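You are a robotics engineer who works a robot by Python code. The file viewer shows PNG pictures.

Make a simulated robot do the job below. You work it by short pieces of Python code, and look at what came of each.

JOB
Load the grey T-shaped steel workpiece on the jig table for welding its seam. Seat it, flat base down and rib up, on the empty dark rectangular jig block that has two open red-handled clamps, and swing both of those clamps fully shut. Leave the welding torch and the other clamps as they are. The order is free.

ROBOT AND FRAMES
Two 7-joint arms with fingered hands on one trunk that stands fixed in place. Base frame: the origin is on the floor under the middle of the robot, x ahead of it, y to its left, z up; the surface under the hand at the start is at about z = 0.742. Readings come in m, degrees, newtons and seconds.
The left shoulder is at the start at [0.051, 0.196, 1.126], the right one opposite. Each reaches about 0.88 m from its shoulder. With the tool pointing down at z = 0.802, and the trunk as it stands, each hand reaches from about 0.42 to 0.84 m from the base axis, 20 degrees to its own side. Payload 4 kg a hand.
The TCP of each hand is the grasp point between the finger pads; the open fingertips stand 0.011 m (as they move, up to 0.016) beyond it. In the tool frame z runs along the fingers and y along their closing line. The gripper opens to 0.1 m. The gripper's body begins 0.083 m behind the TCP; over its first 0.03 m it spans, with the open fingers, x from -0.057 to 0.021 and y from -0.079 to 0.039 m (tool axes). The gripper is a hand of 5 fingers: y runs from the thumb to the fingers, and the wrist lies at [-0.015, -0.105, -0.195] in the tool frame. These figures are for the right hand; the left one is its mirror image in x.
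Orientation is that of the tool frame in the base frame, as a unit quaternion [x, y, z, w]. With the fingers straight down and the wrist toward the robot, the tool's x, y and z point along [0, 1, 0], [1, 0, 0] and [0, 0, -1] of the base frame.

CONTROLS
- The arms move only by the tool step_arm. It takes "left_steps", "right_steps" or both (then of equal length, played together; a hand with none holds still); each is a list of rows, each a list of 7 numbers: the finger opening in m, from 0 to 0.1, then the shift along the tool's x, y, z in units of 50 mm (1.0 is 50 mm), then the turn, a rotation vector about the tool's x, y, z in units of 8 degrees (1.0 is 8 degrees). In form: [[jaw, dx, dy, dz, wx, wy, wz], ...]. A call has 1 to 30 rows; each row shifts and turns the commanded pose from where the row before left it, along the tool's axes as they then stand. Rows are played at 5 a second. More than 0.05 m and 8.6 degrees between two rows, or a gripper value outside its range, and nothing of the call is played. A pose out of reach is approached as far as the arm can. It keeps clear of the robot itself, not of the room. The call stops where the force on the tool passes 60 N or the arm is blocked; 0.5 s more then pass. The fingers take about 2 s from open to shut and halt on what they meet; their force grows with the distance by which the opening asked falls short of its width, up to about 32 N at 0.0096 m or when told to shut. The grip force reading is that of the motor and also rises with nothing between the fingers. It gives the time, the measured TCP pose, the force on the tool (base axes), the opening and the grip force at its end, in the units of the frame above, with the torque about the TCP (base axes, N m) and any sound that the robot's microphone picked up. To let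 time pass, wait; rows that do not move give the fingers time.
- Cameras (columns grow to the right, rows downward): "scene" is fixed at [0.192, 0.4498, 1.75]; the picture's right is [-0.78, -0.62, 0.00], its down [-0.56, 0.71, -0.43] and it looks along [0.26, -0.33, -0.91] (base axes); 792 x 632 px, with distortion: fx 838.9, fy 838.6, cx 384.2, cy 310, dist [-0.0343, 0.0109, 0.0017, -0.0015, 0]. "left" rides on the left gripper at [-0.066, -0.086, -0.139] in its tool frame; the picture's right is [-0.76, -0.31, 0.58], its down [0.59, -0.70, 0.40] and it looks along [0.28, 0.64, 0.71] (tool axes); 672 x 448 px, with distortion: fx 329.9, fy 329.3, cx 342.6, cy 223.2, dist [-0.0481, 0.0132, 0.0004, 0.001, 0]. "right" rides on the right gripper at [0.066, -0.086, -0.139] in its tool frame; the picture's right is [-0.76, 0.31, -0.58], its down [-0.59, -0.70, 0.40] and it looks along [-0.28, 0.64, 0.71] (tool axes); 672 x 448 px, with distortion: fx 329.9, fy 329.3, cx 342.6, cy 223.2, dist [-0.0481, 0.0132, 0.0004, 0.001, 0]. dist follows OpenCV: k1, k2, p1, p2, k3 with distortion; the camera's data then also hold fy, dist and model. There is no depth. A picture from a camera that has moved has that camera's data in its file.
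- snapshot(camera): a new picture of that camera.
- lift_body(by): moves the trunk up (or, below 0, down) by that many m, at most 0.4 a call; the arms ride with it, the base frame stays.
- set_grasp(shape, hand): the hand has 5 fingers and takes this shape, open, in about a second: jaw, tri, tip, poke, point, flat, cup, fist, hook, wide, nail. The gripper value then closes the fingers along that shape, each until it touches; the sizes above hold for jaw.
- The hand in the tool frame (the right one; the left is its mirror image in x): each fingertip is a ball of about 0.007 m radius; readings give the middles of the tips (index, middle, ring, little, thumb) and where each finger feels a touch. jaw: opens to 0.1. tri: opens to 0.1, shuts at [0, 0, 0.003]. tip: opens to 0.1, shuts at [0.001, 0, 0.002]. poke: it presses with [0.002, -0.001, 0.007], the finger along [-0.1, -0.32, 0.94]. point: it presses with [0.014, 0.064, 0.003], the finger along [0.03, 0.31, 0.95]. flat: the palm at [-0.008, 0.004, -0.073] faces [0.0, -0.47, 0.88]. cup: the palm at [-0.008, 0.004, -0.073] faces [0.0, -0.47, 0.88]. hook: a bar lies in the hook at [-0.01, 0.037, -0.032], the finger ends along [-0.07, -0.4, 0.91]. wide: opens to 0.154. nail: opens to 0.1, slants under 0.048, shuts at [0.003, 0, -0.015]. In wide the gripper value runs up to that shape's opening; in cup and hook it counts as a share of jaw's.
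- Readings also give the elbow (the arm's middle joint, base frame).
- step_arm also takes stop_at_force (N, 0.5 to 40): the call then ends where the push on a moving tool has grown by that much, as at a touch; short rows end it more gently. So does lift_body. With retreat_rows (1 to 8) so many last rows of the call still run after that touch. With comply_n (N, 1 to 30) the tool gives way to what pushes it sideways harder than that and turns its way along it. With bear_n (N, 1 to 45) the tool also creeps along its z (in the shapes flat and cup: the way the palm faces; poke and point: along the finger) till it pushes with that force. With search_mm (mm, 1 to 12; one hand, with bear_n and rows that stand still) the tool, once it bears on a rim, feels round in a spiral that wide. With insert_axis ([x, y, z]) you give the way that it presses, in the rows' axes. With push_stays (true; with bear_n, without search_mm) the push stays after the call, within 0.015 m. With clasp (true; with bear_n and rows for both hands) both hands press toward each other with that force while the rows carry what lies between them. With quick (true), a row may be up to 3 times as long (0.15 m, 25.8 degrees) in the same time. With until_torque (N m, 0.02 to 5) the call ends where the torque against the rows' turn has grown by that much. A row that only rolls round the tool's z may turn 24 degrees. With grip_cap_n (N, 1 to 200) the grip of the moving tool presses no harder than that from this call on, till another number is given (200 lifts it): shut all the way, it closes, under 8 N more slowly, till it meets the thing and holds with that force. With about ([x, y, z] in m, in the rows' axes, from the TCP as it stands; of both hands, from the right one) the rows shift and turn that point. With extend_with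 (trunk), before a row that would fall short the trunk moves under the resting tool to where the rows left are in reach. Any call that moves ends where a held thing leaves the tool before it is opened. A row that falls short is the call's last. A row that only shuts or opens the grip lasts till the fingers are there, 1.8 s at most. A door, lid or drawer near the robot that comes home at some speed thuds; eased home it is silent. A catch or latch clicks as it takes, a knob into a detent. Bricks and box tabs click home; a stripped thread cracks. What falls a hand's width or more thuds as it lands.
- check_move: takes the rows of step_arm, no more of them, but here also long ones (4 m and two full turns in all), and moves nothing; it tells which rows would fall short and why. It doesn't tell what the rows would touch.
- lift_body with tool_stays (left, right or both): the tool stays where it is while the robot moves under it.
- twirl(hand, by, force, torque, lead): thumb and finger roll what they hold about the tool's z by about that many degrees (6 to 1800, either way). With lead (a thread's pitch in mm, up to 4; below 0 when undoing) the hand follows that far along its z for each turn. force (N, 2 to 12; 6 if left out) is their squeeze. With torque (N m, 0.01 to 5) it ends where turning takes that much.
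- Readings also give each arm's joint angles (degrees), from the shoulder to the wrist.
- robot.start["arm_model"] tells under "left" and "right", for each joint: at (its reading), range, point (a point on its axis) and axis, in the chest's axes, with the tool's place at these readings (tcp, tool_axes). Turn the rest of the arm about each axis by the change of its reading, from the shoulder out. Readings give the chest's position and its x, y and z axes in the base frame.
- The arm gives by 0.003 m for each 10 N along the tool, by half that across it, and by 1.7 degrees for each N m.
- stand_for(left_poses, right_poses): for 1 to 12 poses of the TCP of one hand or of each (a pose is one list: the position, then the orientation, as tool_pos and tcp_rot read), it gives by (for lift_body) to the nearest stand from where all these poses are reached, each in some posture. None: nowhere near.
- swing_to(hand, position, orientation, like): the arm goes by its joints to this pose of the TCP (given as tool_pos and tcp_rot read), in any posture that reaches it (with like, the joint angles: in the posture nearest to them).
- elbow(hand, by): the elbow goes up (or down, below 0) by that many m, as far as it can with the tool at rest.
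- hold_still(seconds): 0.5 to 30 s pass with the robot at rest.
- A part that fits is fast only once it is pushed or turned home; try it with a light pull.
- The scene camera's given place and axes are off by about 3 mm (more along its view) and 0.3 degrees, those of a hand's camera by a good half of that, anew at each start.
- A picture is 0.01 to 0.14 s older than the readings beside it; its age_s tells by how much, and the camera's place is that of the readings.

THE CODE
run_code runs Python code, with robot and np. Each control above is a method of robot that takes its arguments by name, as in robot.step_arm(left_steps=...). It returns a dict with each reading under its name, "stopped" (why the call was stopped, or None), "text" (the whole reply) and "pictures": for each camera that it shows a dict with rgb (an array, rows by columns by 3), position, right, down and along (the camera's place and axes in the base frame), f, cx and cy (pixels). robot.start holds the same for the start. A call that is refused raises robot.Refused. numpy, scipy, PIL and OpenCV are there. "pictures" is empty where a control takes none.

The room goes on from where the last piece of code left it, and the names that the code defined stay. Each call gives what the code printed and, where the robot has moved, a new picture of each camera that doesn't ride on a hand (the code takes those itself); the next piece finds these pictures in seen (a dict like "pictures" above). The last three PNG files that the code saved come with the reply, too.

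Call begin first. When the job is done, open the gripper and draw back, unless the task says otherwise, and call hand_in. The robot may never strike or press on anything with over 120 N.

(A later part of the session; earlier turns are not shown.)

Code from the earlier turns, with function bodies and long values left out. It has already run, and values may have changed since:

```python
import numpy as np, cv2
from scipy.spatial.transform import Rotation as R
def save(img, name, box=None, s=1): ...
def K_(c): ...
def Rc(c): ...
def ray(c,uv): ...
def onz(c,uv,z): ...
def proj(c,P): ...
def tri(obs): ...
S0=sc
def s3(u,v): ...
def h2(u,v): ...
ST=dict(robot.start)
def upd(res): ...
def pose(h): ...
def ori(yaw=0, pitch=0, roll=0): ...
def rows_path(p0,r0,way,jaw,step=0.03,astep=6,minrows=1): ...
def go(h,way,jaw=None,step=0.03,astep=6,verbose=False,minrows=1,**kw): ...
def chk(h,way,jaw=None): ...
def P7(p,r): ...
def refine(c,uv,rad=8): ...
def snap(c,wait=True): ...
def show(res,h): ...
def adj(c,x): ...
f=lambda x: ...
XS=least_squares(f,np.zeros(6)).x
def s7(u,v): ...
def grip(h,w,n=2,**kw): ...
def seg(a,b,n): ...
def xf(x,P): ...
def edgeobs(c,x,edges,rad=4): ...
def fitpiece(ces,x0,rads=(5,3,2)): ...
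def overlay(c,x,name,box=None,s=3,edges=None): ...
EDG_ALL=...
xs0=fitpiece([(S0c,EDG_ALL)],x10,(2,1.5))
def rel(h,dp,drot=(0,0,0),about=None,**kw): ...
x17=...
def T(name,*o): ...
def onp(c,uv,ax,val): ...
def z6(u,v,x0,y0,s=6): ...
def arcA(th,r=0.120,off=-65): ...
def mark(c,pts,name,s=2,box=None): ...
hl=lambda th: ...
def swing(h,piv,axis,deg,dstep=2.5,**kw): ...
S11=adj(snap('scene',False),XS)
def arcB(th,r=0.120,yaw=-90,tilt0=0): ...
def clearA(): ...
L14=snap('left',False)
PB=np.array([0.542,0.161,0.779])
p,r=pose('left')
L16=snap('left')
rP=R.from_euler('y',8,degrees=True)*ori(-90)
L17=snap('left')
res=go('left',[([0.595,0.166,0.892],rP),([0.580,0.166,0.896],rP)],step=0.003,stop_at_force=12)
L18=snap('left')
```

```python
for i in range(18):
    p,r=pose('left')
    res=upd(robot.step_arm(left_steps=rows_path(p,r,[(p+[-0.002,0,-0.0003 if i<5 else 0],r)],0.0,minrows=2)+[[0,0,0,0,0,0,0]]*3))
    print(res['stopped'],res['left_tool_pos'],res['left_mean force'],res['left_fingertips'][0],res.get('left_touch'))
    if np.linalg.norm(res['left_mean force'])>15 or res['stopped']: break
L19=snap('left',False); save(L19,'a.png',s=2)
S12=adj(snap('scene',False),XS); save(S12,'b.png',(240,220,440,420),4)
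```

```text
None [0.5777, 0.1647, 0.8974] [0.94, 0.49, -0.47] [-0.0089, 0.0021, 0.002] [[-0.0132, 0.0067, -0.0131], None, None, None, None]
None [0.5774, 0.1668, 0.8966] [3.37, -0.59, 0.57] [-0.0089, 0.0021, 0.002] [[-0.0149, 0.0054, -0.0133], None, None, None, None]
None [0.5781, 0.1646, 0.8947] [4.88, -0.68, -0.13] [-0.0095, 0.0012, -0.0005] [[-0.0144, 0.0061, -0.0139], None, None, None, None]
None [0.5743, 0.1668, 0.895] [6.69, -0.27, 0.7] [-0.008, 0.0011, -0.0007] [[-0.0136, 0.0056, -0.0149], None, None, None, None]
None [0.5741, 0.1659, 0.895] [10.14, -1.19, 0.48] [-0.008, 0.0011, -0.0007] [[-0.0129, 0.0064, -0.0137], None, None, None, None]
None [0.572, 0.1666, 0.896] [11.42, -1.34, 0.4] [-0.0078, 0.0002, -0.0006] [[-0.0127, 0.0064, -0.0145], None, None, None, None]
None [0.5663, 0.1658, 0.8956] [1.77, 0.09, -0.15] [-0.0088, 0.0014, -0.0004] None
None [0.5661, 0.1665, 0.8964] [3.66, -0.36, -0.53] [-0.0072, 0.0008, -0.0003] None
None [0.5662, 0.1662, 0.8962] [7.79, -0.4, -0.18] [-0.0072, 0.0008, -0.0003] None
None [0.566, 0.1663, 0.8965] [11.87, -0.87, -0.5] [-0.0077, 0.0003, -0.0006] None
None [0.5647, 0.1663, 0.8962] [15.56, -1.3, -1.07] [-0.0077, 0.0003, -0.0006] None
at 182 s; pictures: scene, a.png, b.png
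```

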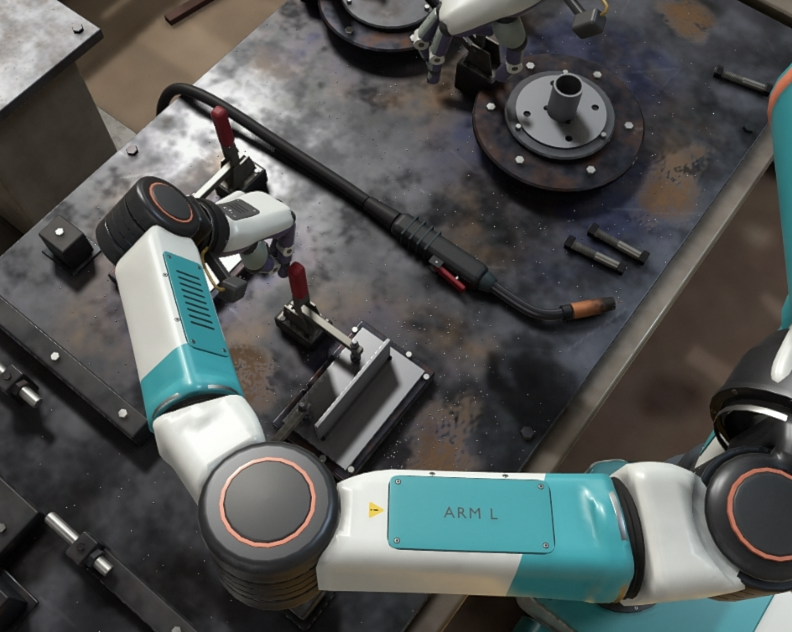

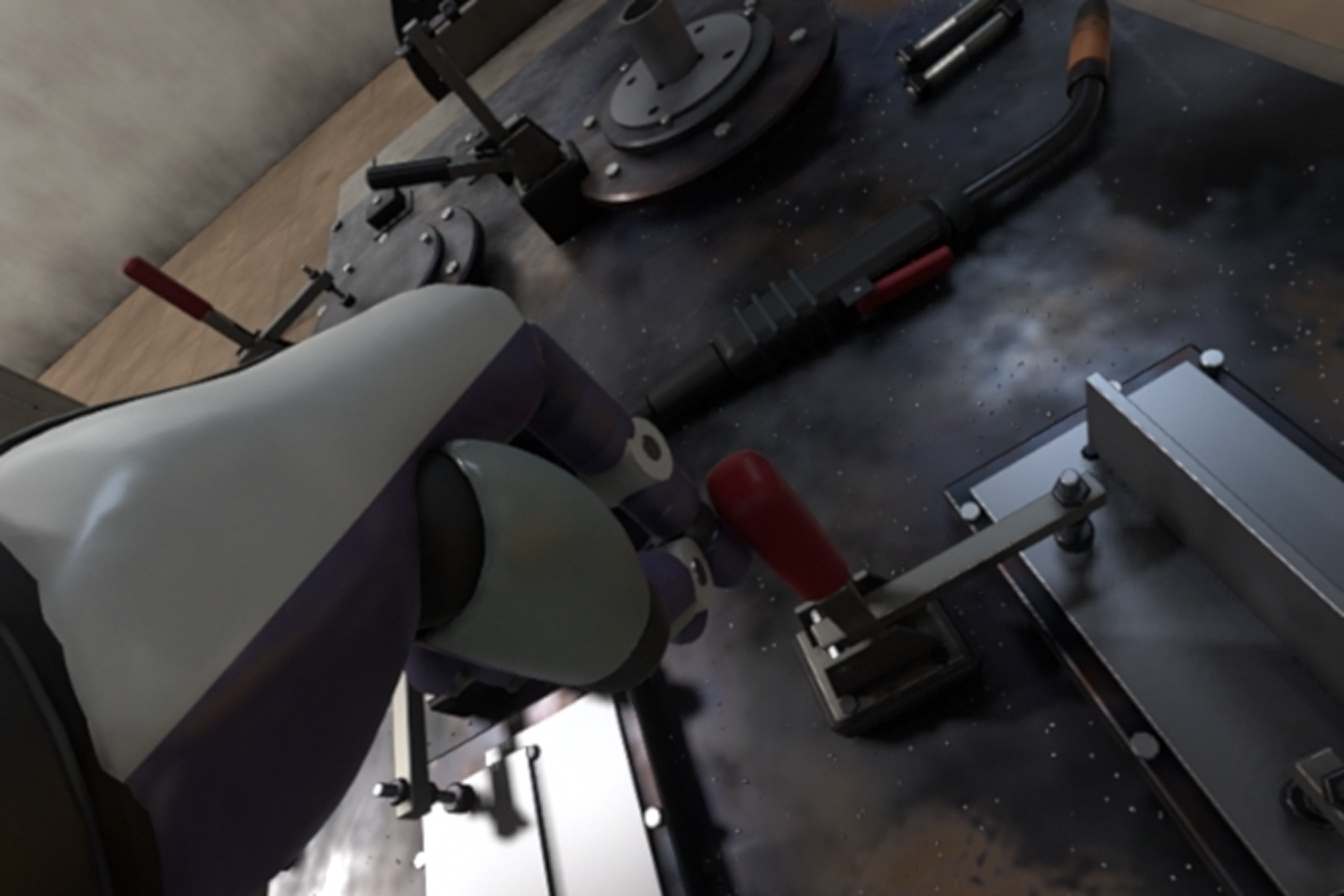

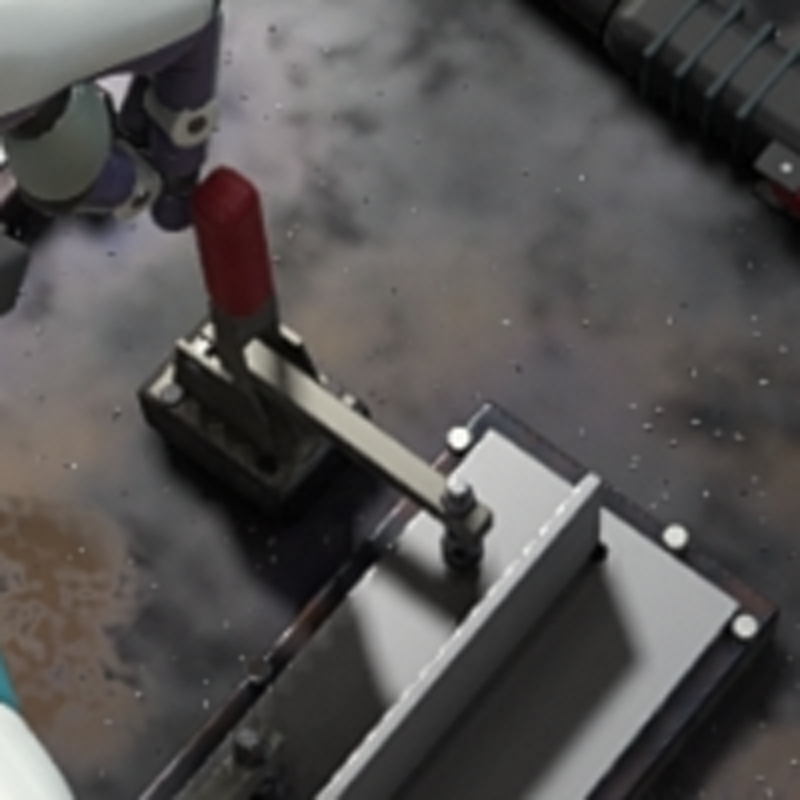

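```python
res=rel('left',[0.035,0,0],step=0.008)
res=go('left',[([0.60,0.166,1.02],ori(-90))],step=0.02); clearA()
res=grip('left',0.1,2,grip_cap_n=200)
chk('left',[([0.52,0.30,1.04],ori(-45)),([0.40,0.49,1.04],ori(0))])
res=go('left',[([0.52,0.30,1.04],ori(-45)),([0.40,0.49,1.04],ori(0))],step=0.025,astep=5); clearA()
res=go('right',[([0.42,0.08,1.02],ori(0))],jaw=0.1)
R21=snap('right'); save(R21,'a.png',s=2)
S13=adj(snap('scene',False),XS); save(S13,'b.png',(190,230,470,530),4)
xe=fitpiece([(S13,EDG_ALL)],x17,(2,1.5)); print('start fit',xs0[:3],np.degrees(xs0[3:]))
```

```text
stopped: None | pos [0.5922, 0.1668, 0.8953] rot [0.997, -0.001, -0.071, 0.001] F [-1.8, -0.1, -0.1] T [-0.03, 0.02, 0.04] w 0.0 gf 19.8
stopped: None | pos [0.6001, 0.1666, 1.0206] rot [1.0, 0.0, -0.003, -0.001] F [0.9, 0.3, 0.0] T [0.0, 0.02, -0.01] w 0.0 gf 19.8
elbow [0.3259 0.3936 1.1901] wrist [0.6163 0.2712 1.2157] axis dist to handle A 0.279 [111.2, 40.2, -100.8, 69.5, 134.1, -76.3, -64.6]
stopped: None | pos [0.5999, 0.1663, 1.0203] rot [1.0, 0.0, -0.003, -0.001] F [0.5, 0.5, -0.6] T [0.0, 0.01, -0.02] w 0.0991 gf 0.0
[[-0.0089, 0.0547, -0.0001], [0.0088, 0.0571, 0.004], [0.0232, -0.0168, -0.0409], [0.0328, -0.0159, -0.0498], [0.0001, -0.0578, 0.0039]]
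every row is in reach
left fingertips at the last pose, as now bent (base frame): [[0.455, 0.48, 1.039], [0.457, 0.498, 1.035], [0.383, 0.512, 1.08], [0.384, 0.522, 1.088], [0.342, 0.488, 1.035]]
stopped: None | pos [0.3994, 0.4902, 1.0388] rot [0.708, 0.706, 0.0, 0.001] F [0.0, 0.0, -0.8] T [0.03, 0.02, 0.0] w 0.0991 gf 0.0
elbow [0.0126 0.5355 1.0851] wrist [0.2942 0.5058 1.2336] axis dist to handle A 0.388 [132.4, 103.7, -98.6, 114.7, 86.3, -81.1, 11.3]
stopped: None | pos [0.4188, 0.0792, 1.0186] rot [0.707, 0.707, -0.001, 0.001] F [-0.1, -1.0, -0.4] T [0.02, -0.01, -0.02] w 0.0998 gf 0.0
pos [0.4278 0.2011 0.7663] rot deg [0.1519 0.4227 0.4815] n 70 rms 0.2
start fit [0.3078 0.0525 0.7493] [0.7405 0.0492 0.1037]
at 194 s; pictures: scene, a.png, b.png
```

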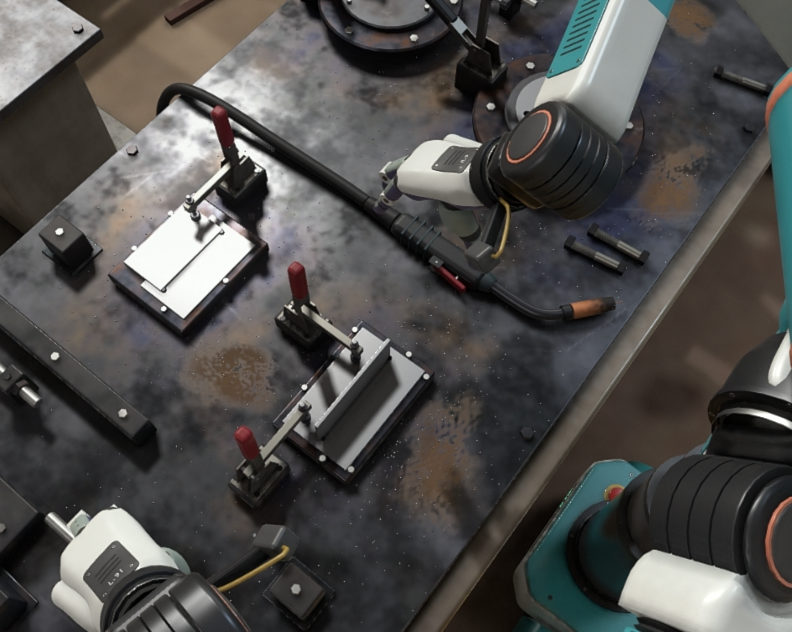

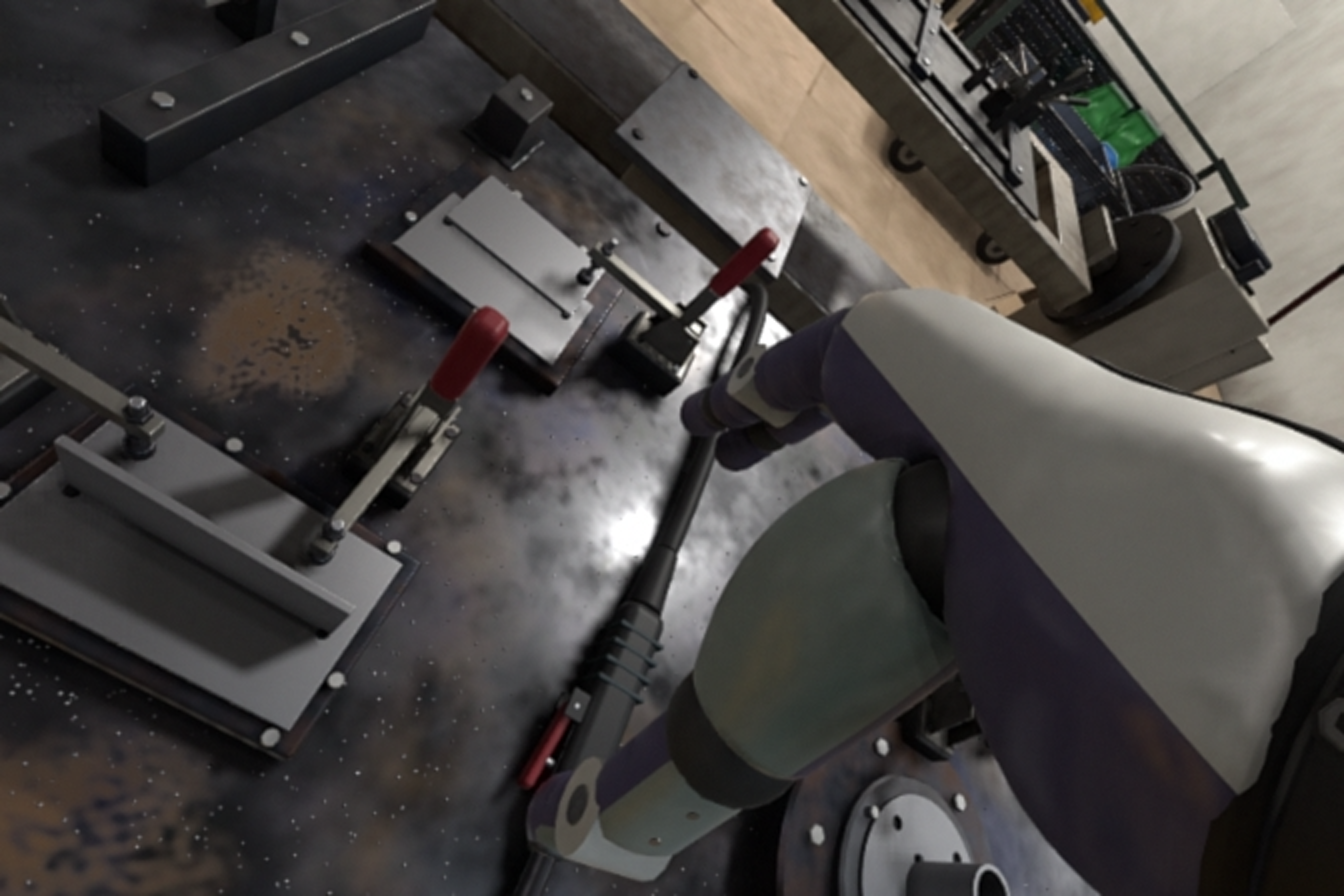

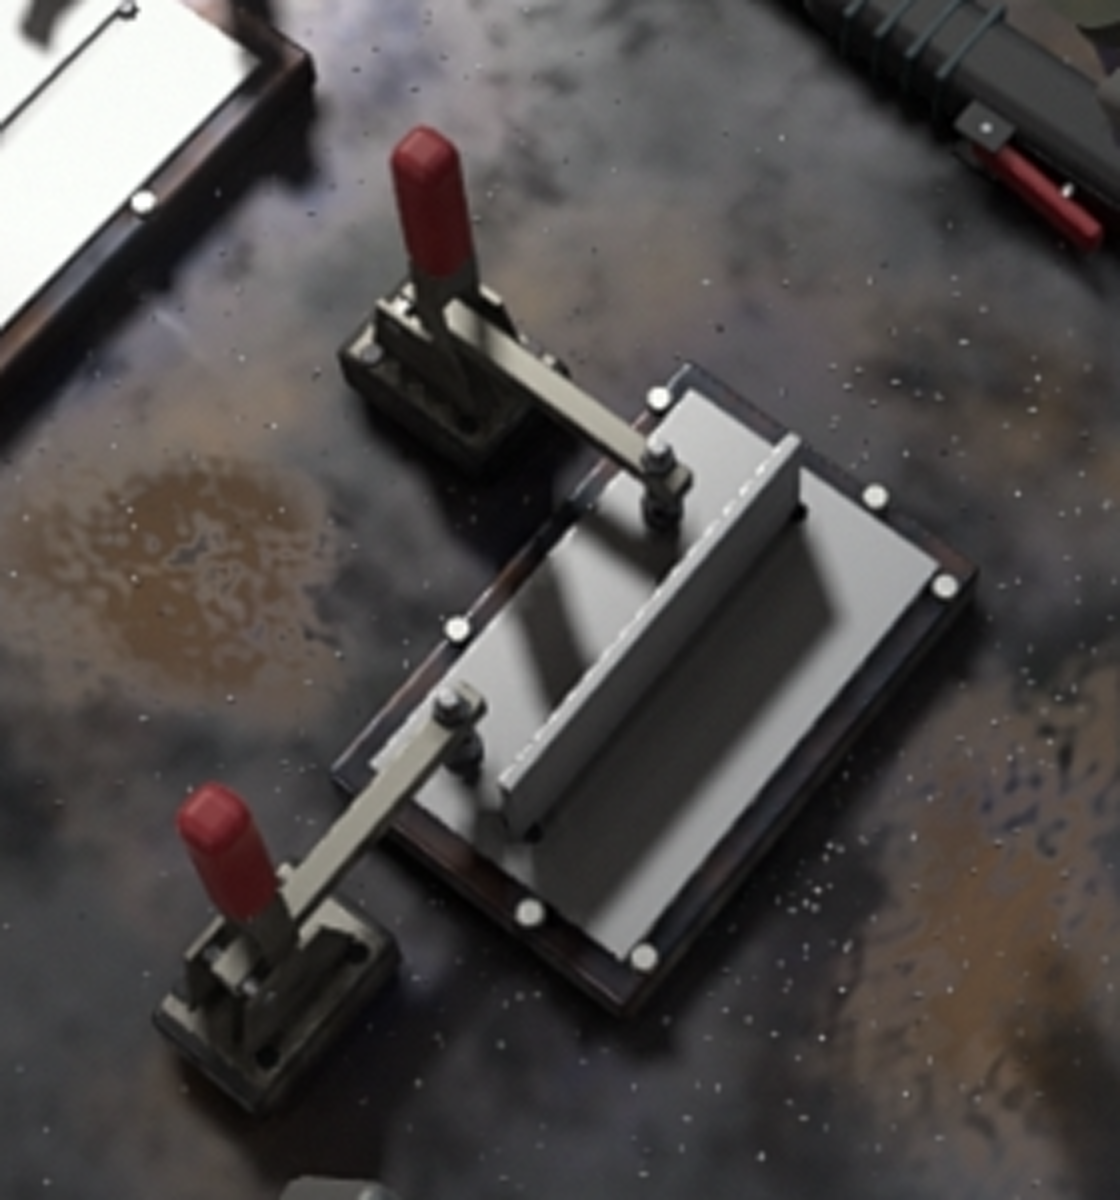

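```python
res=go('right',[([0.48,-0.10,1.06],ori(0))])
res=upd(robot.hold_still(seconds=5))
S14=adj(snap('scene',False),XS)
def redc(c,uv):
    rgb=c['rgb'].astype(int); m=((rgb[...,0]>rgb[...,1]*1.5)&(rgb[...,0]>rgb[...,2]*1.3)&(rgb[...,0]>45)).astype(np.uint8)
    n,lab=cv2.connectedComponents(m); ys,xs=np.nonzero(lab==lab[uv[1],uv[0]]); return np.round([xs.mean(),ys.mean()],2)
print('A',redc(S11,(246,442)),redc(S14,(246,442)))
print('B',redc(S12,(297,280)),redc(S14,(297,280)))
print('other clamp',redc(S0,(222,125)),redc(S14,(222,125)),'torch trigger',redc(S0,(452,280)),redc(S14,(452,280)))
a=S0['rgb'].astype(float);b=S14['rgb'].astype(float); b*=a.mean()/b.mean()
save(np.clip(np.abs(a-b)*3,0,255).astype(np.uint8),'d.png')
```

```text
stopped: None | pos [0.4815, -0.0988, 1.0617] rot [0.706, 0.708, 0.0, -0.001] F [0.7, -0.6, 0.4] T [0.01, -0.01, -0.01] w 0.0998 gf 0.0
A [246.47 442.34] [246.39 442.25]
B [297.86 280.63] [297.59 280.14]
other clamp [222.38 125.04] [222.4  125.15] torch trigger [452.2 278.1] [451.94 277.94]
at 201 s; pictures: scene, d.png
```

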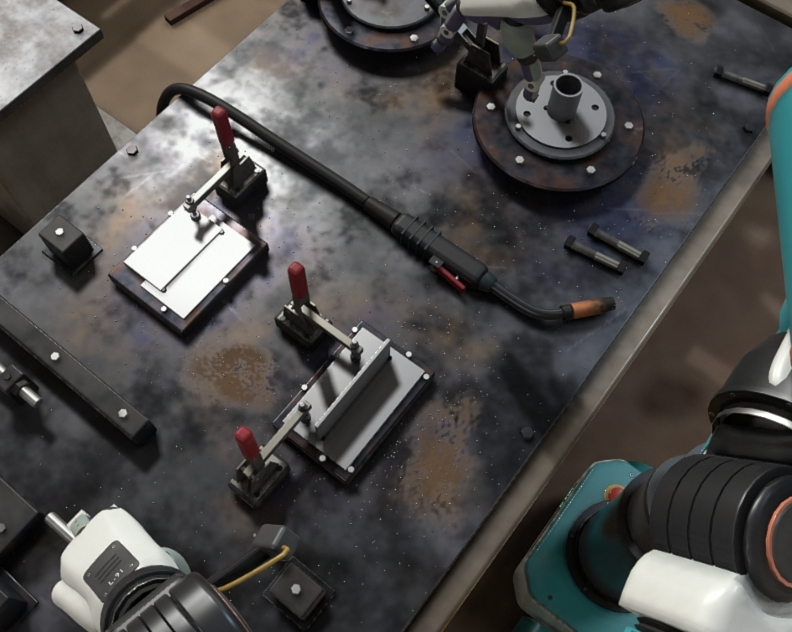

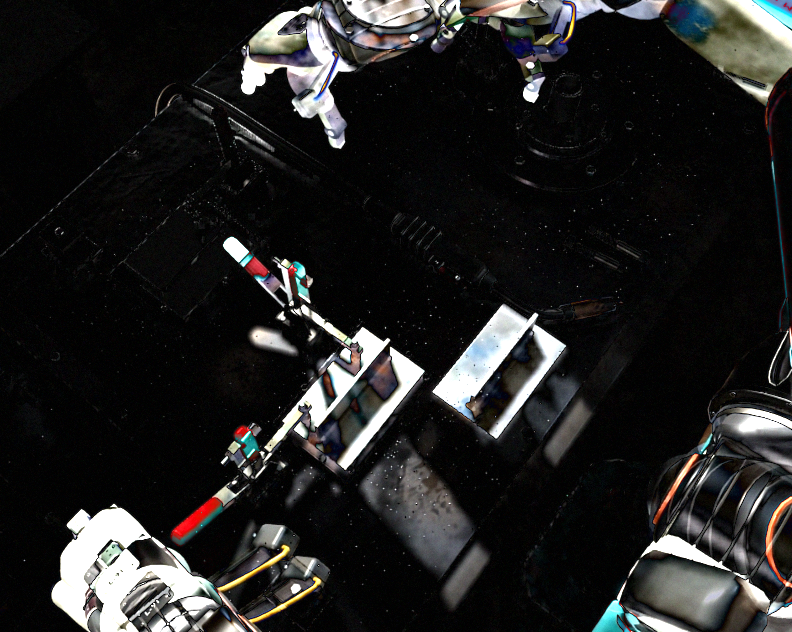

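Request:
hand_in()

```text
Handed in.
```

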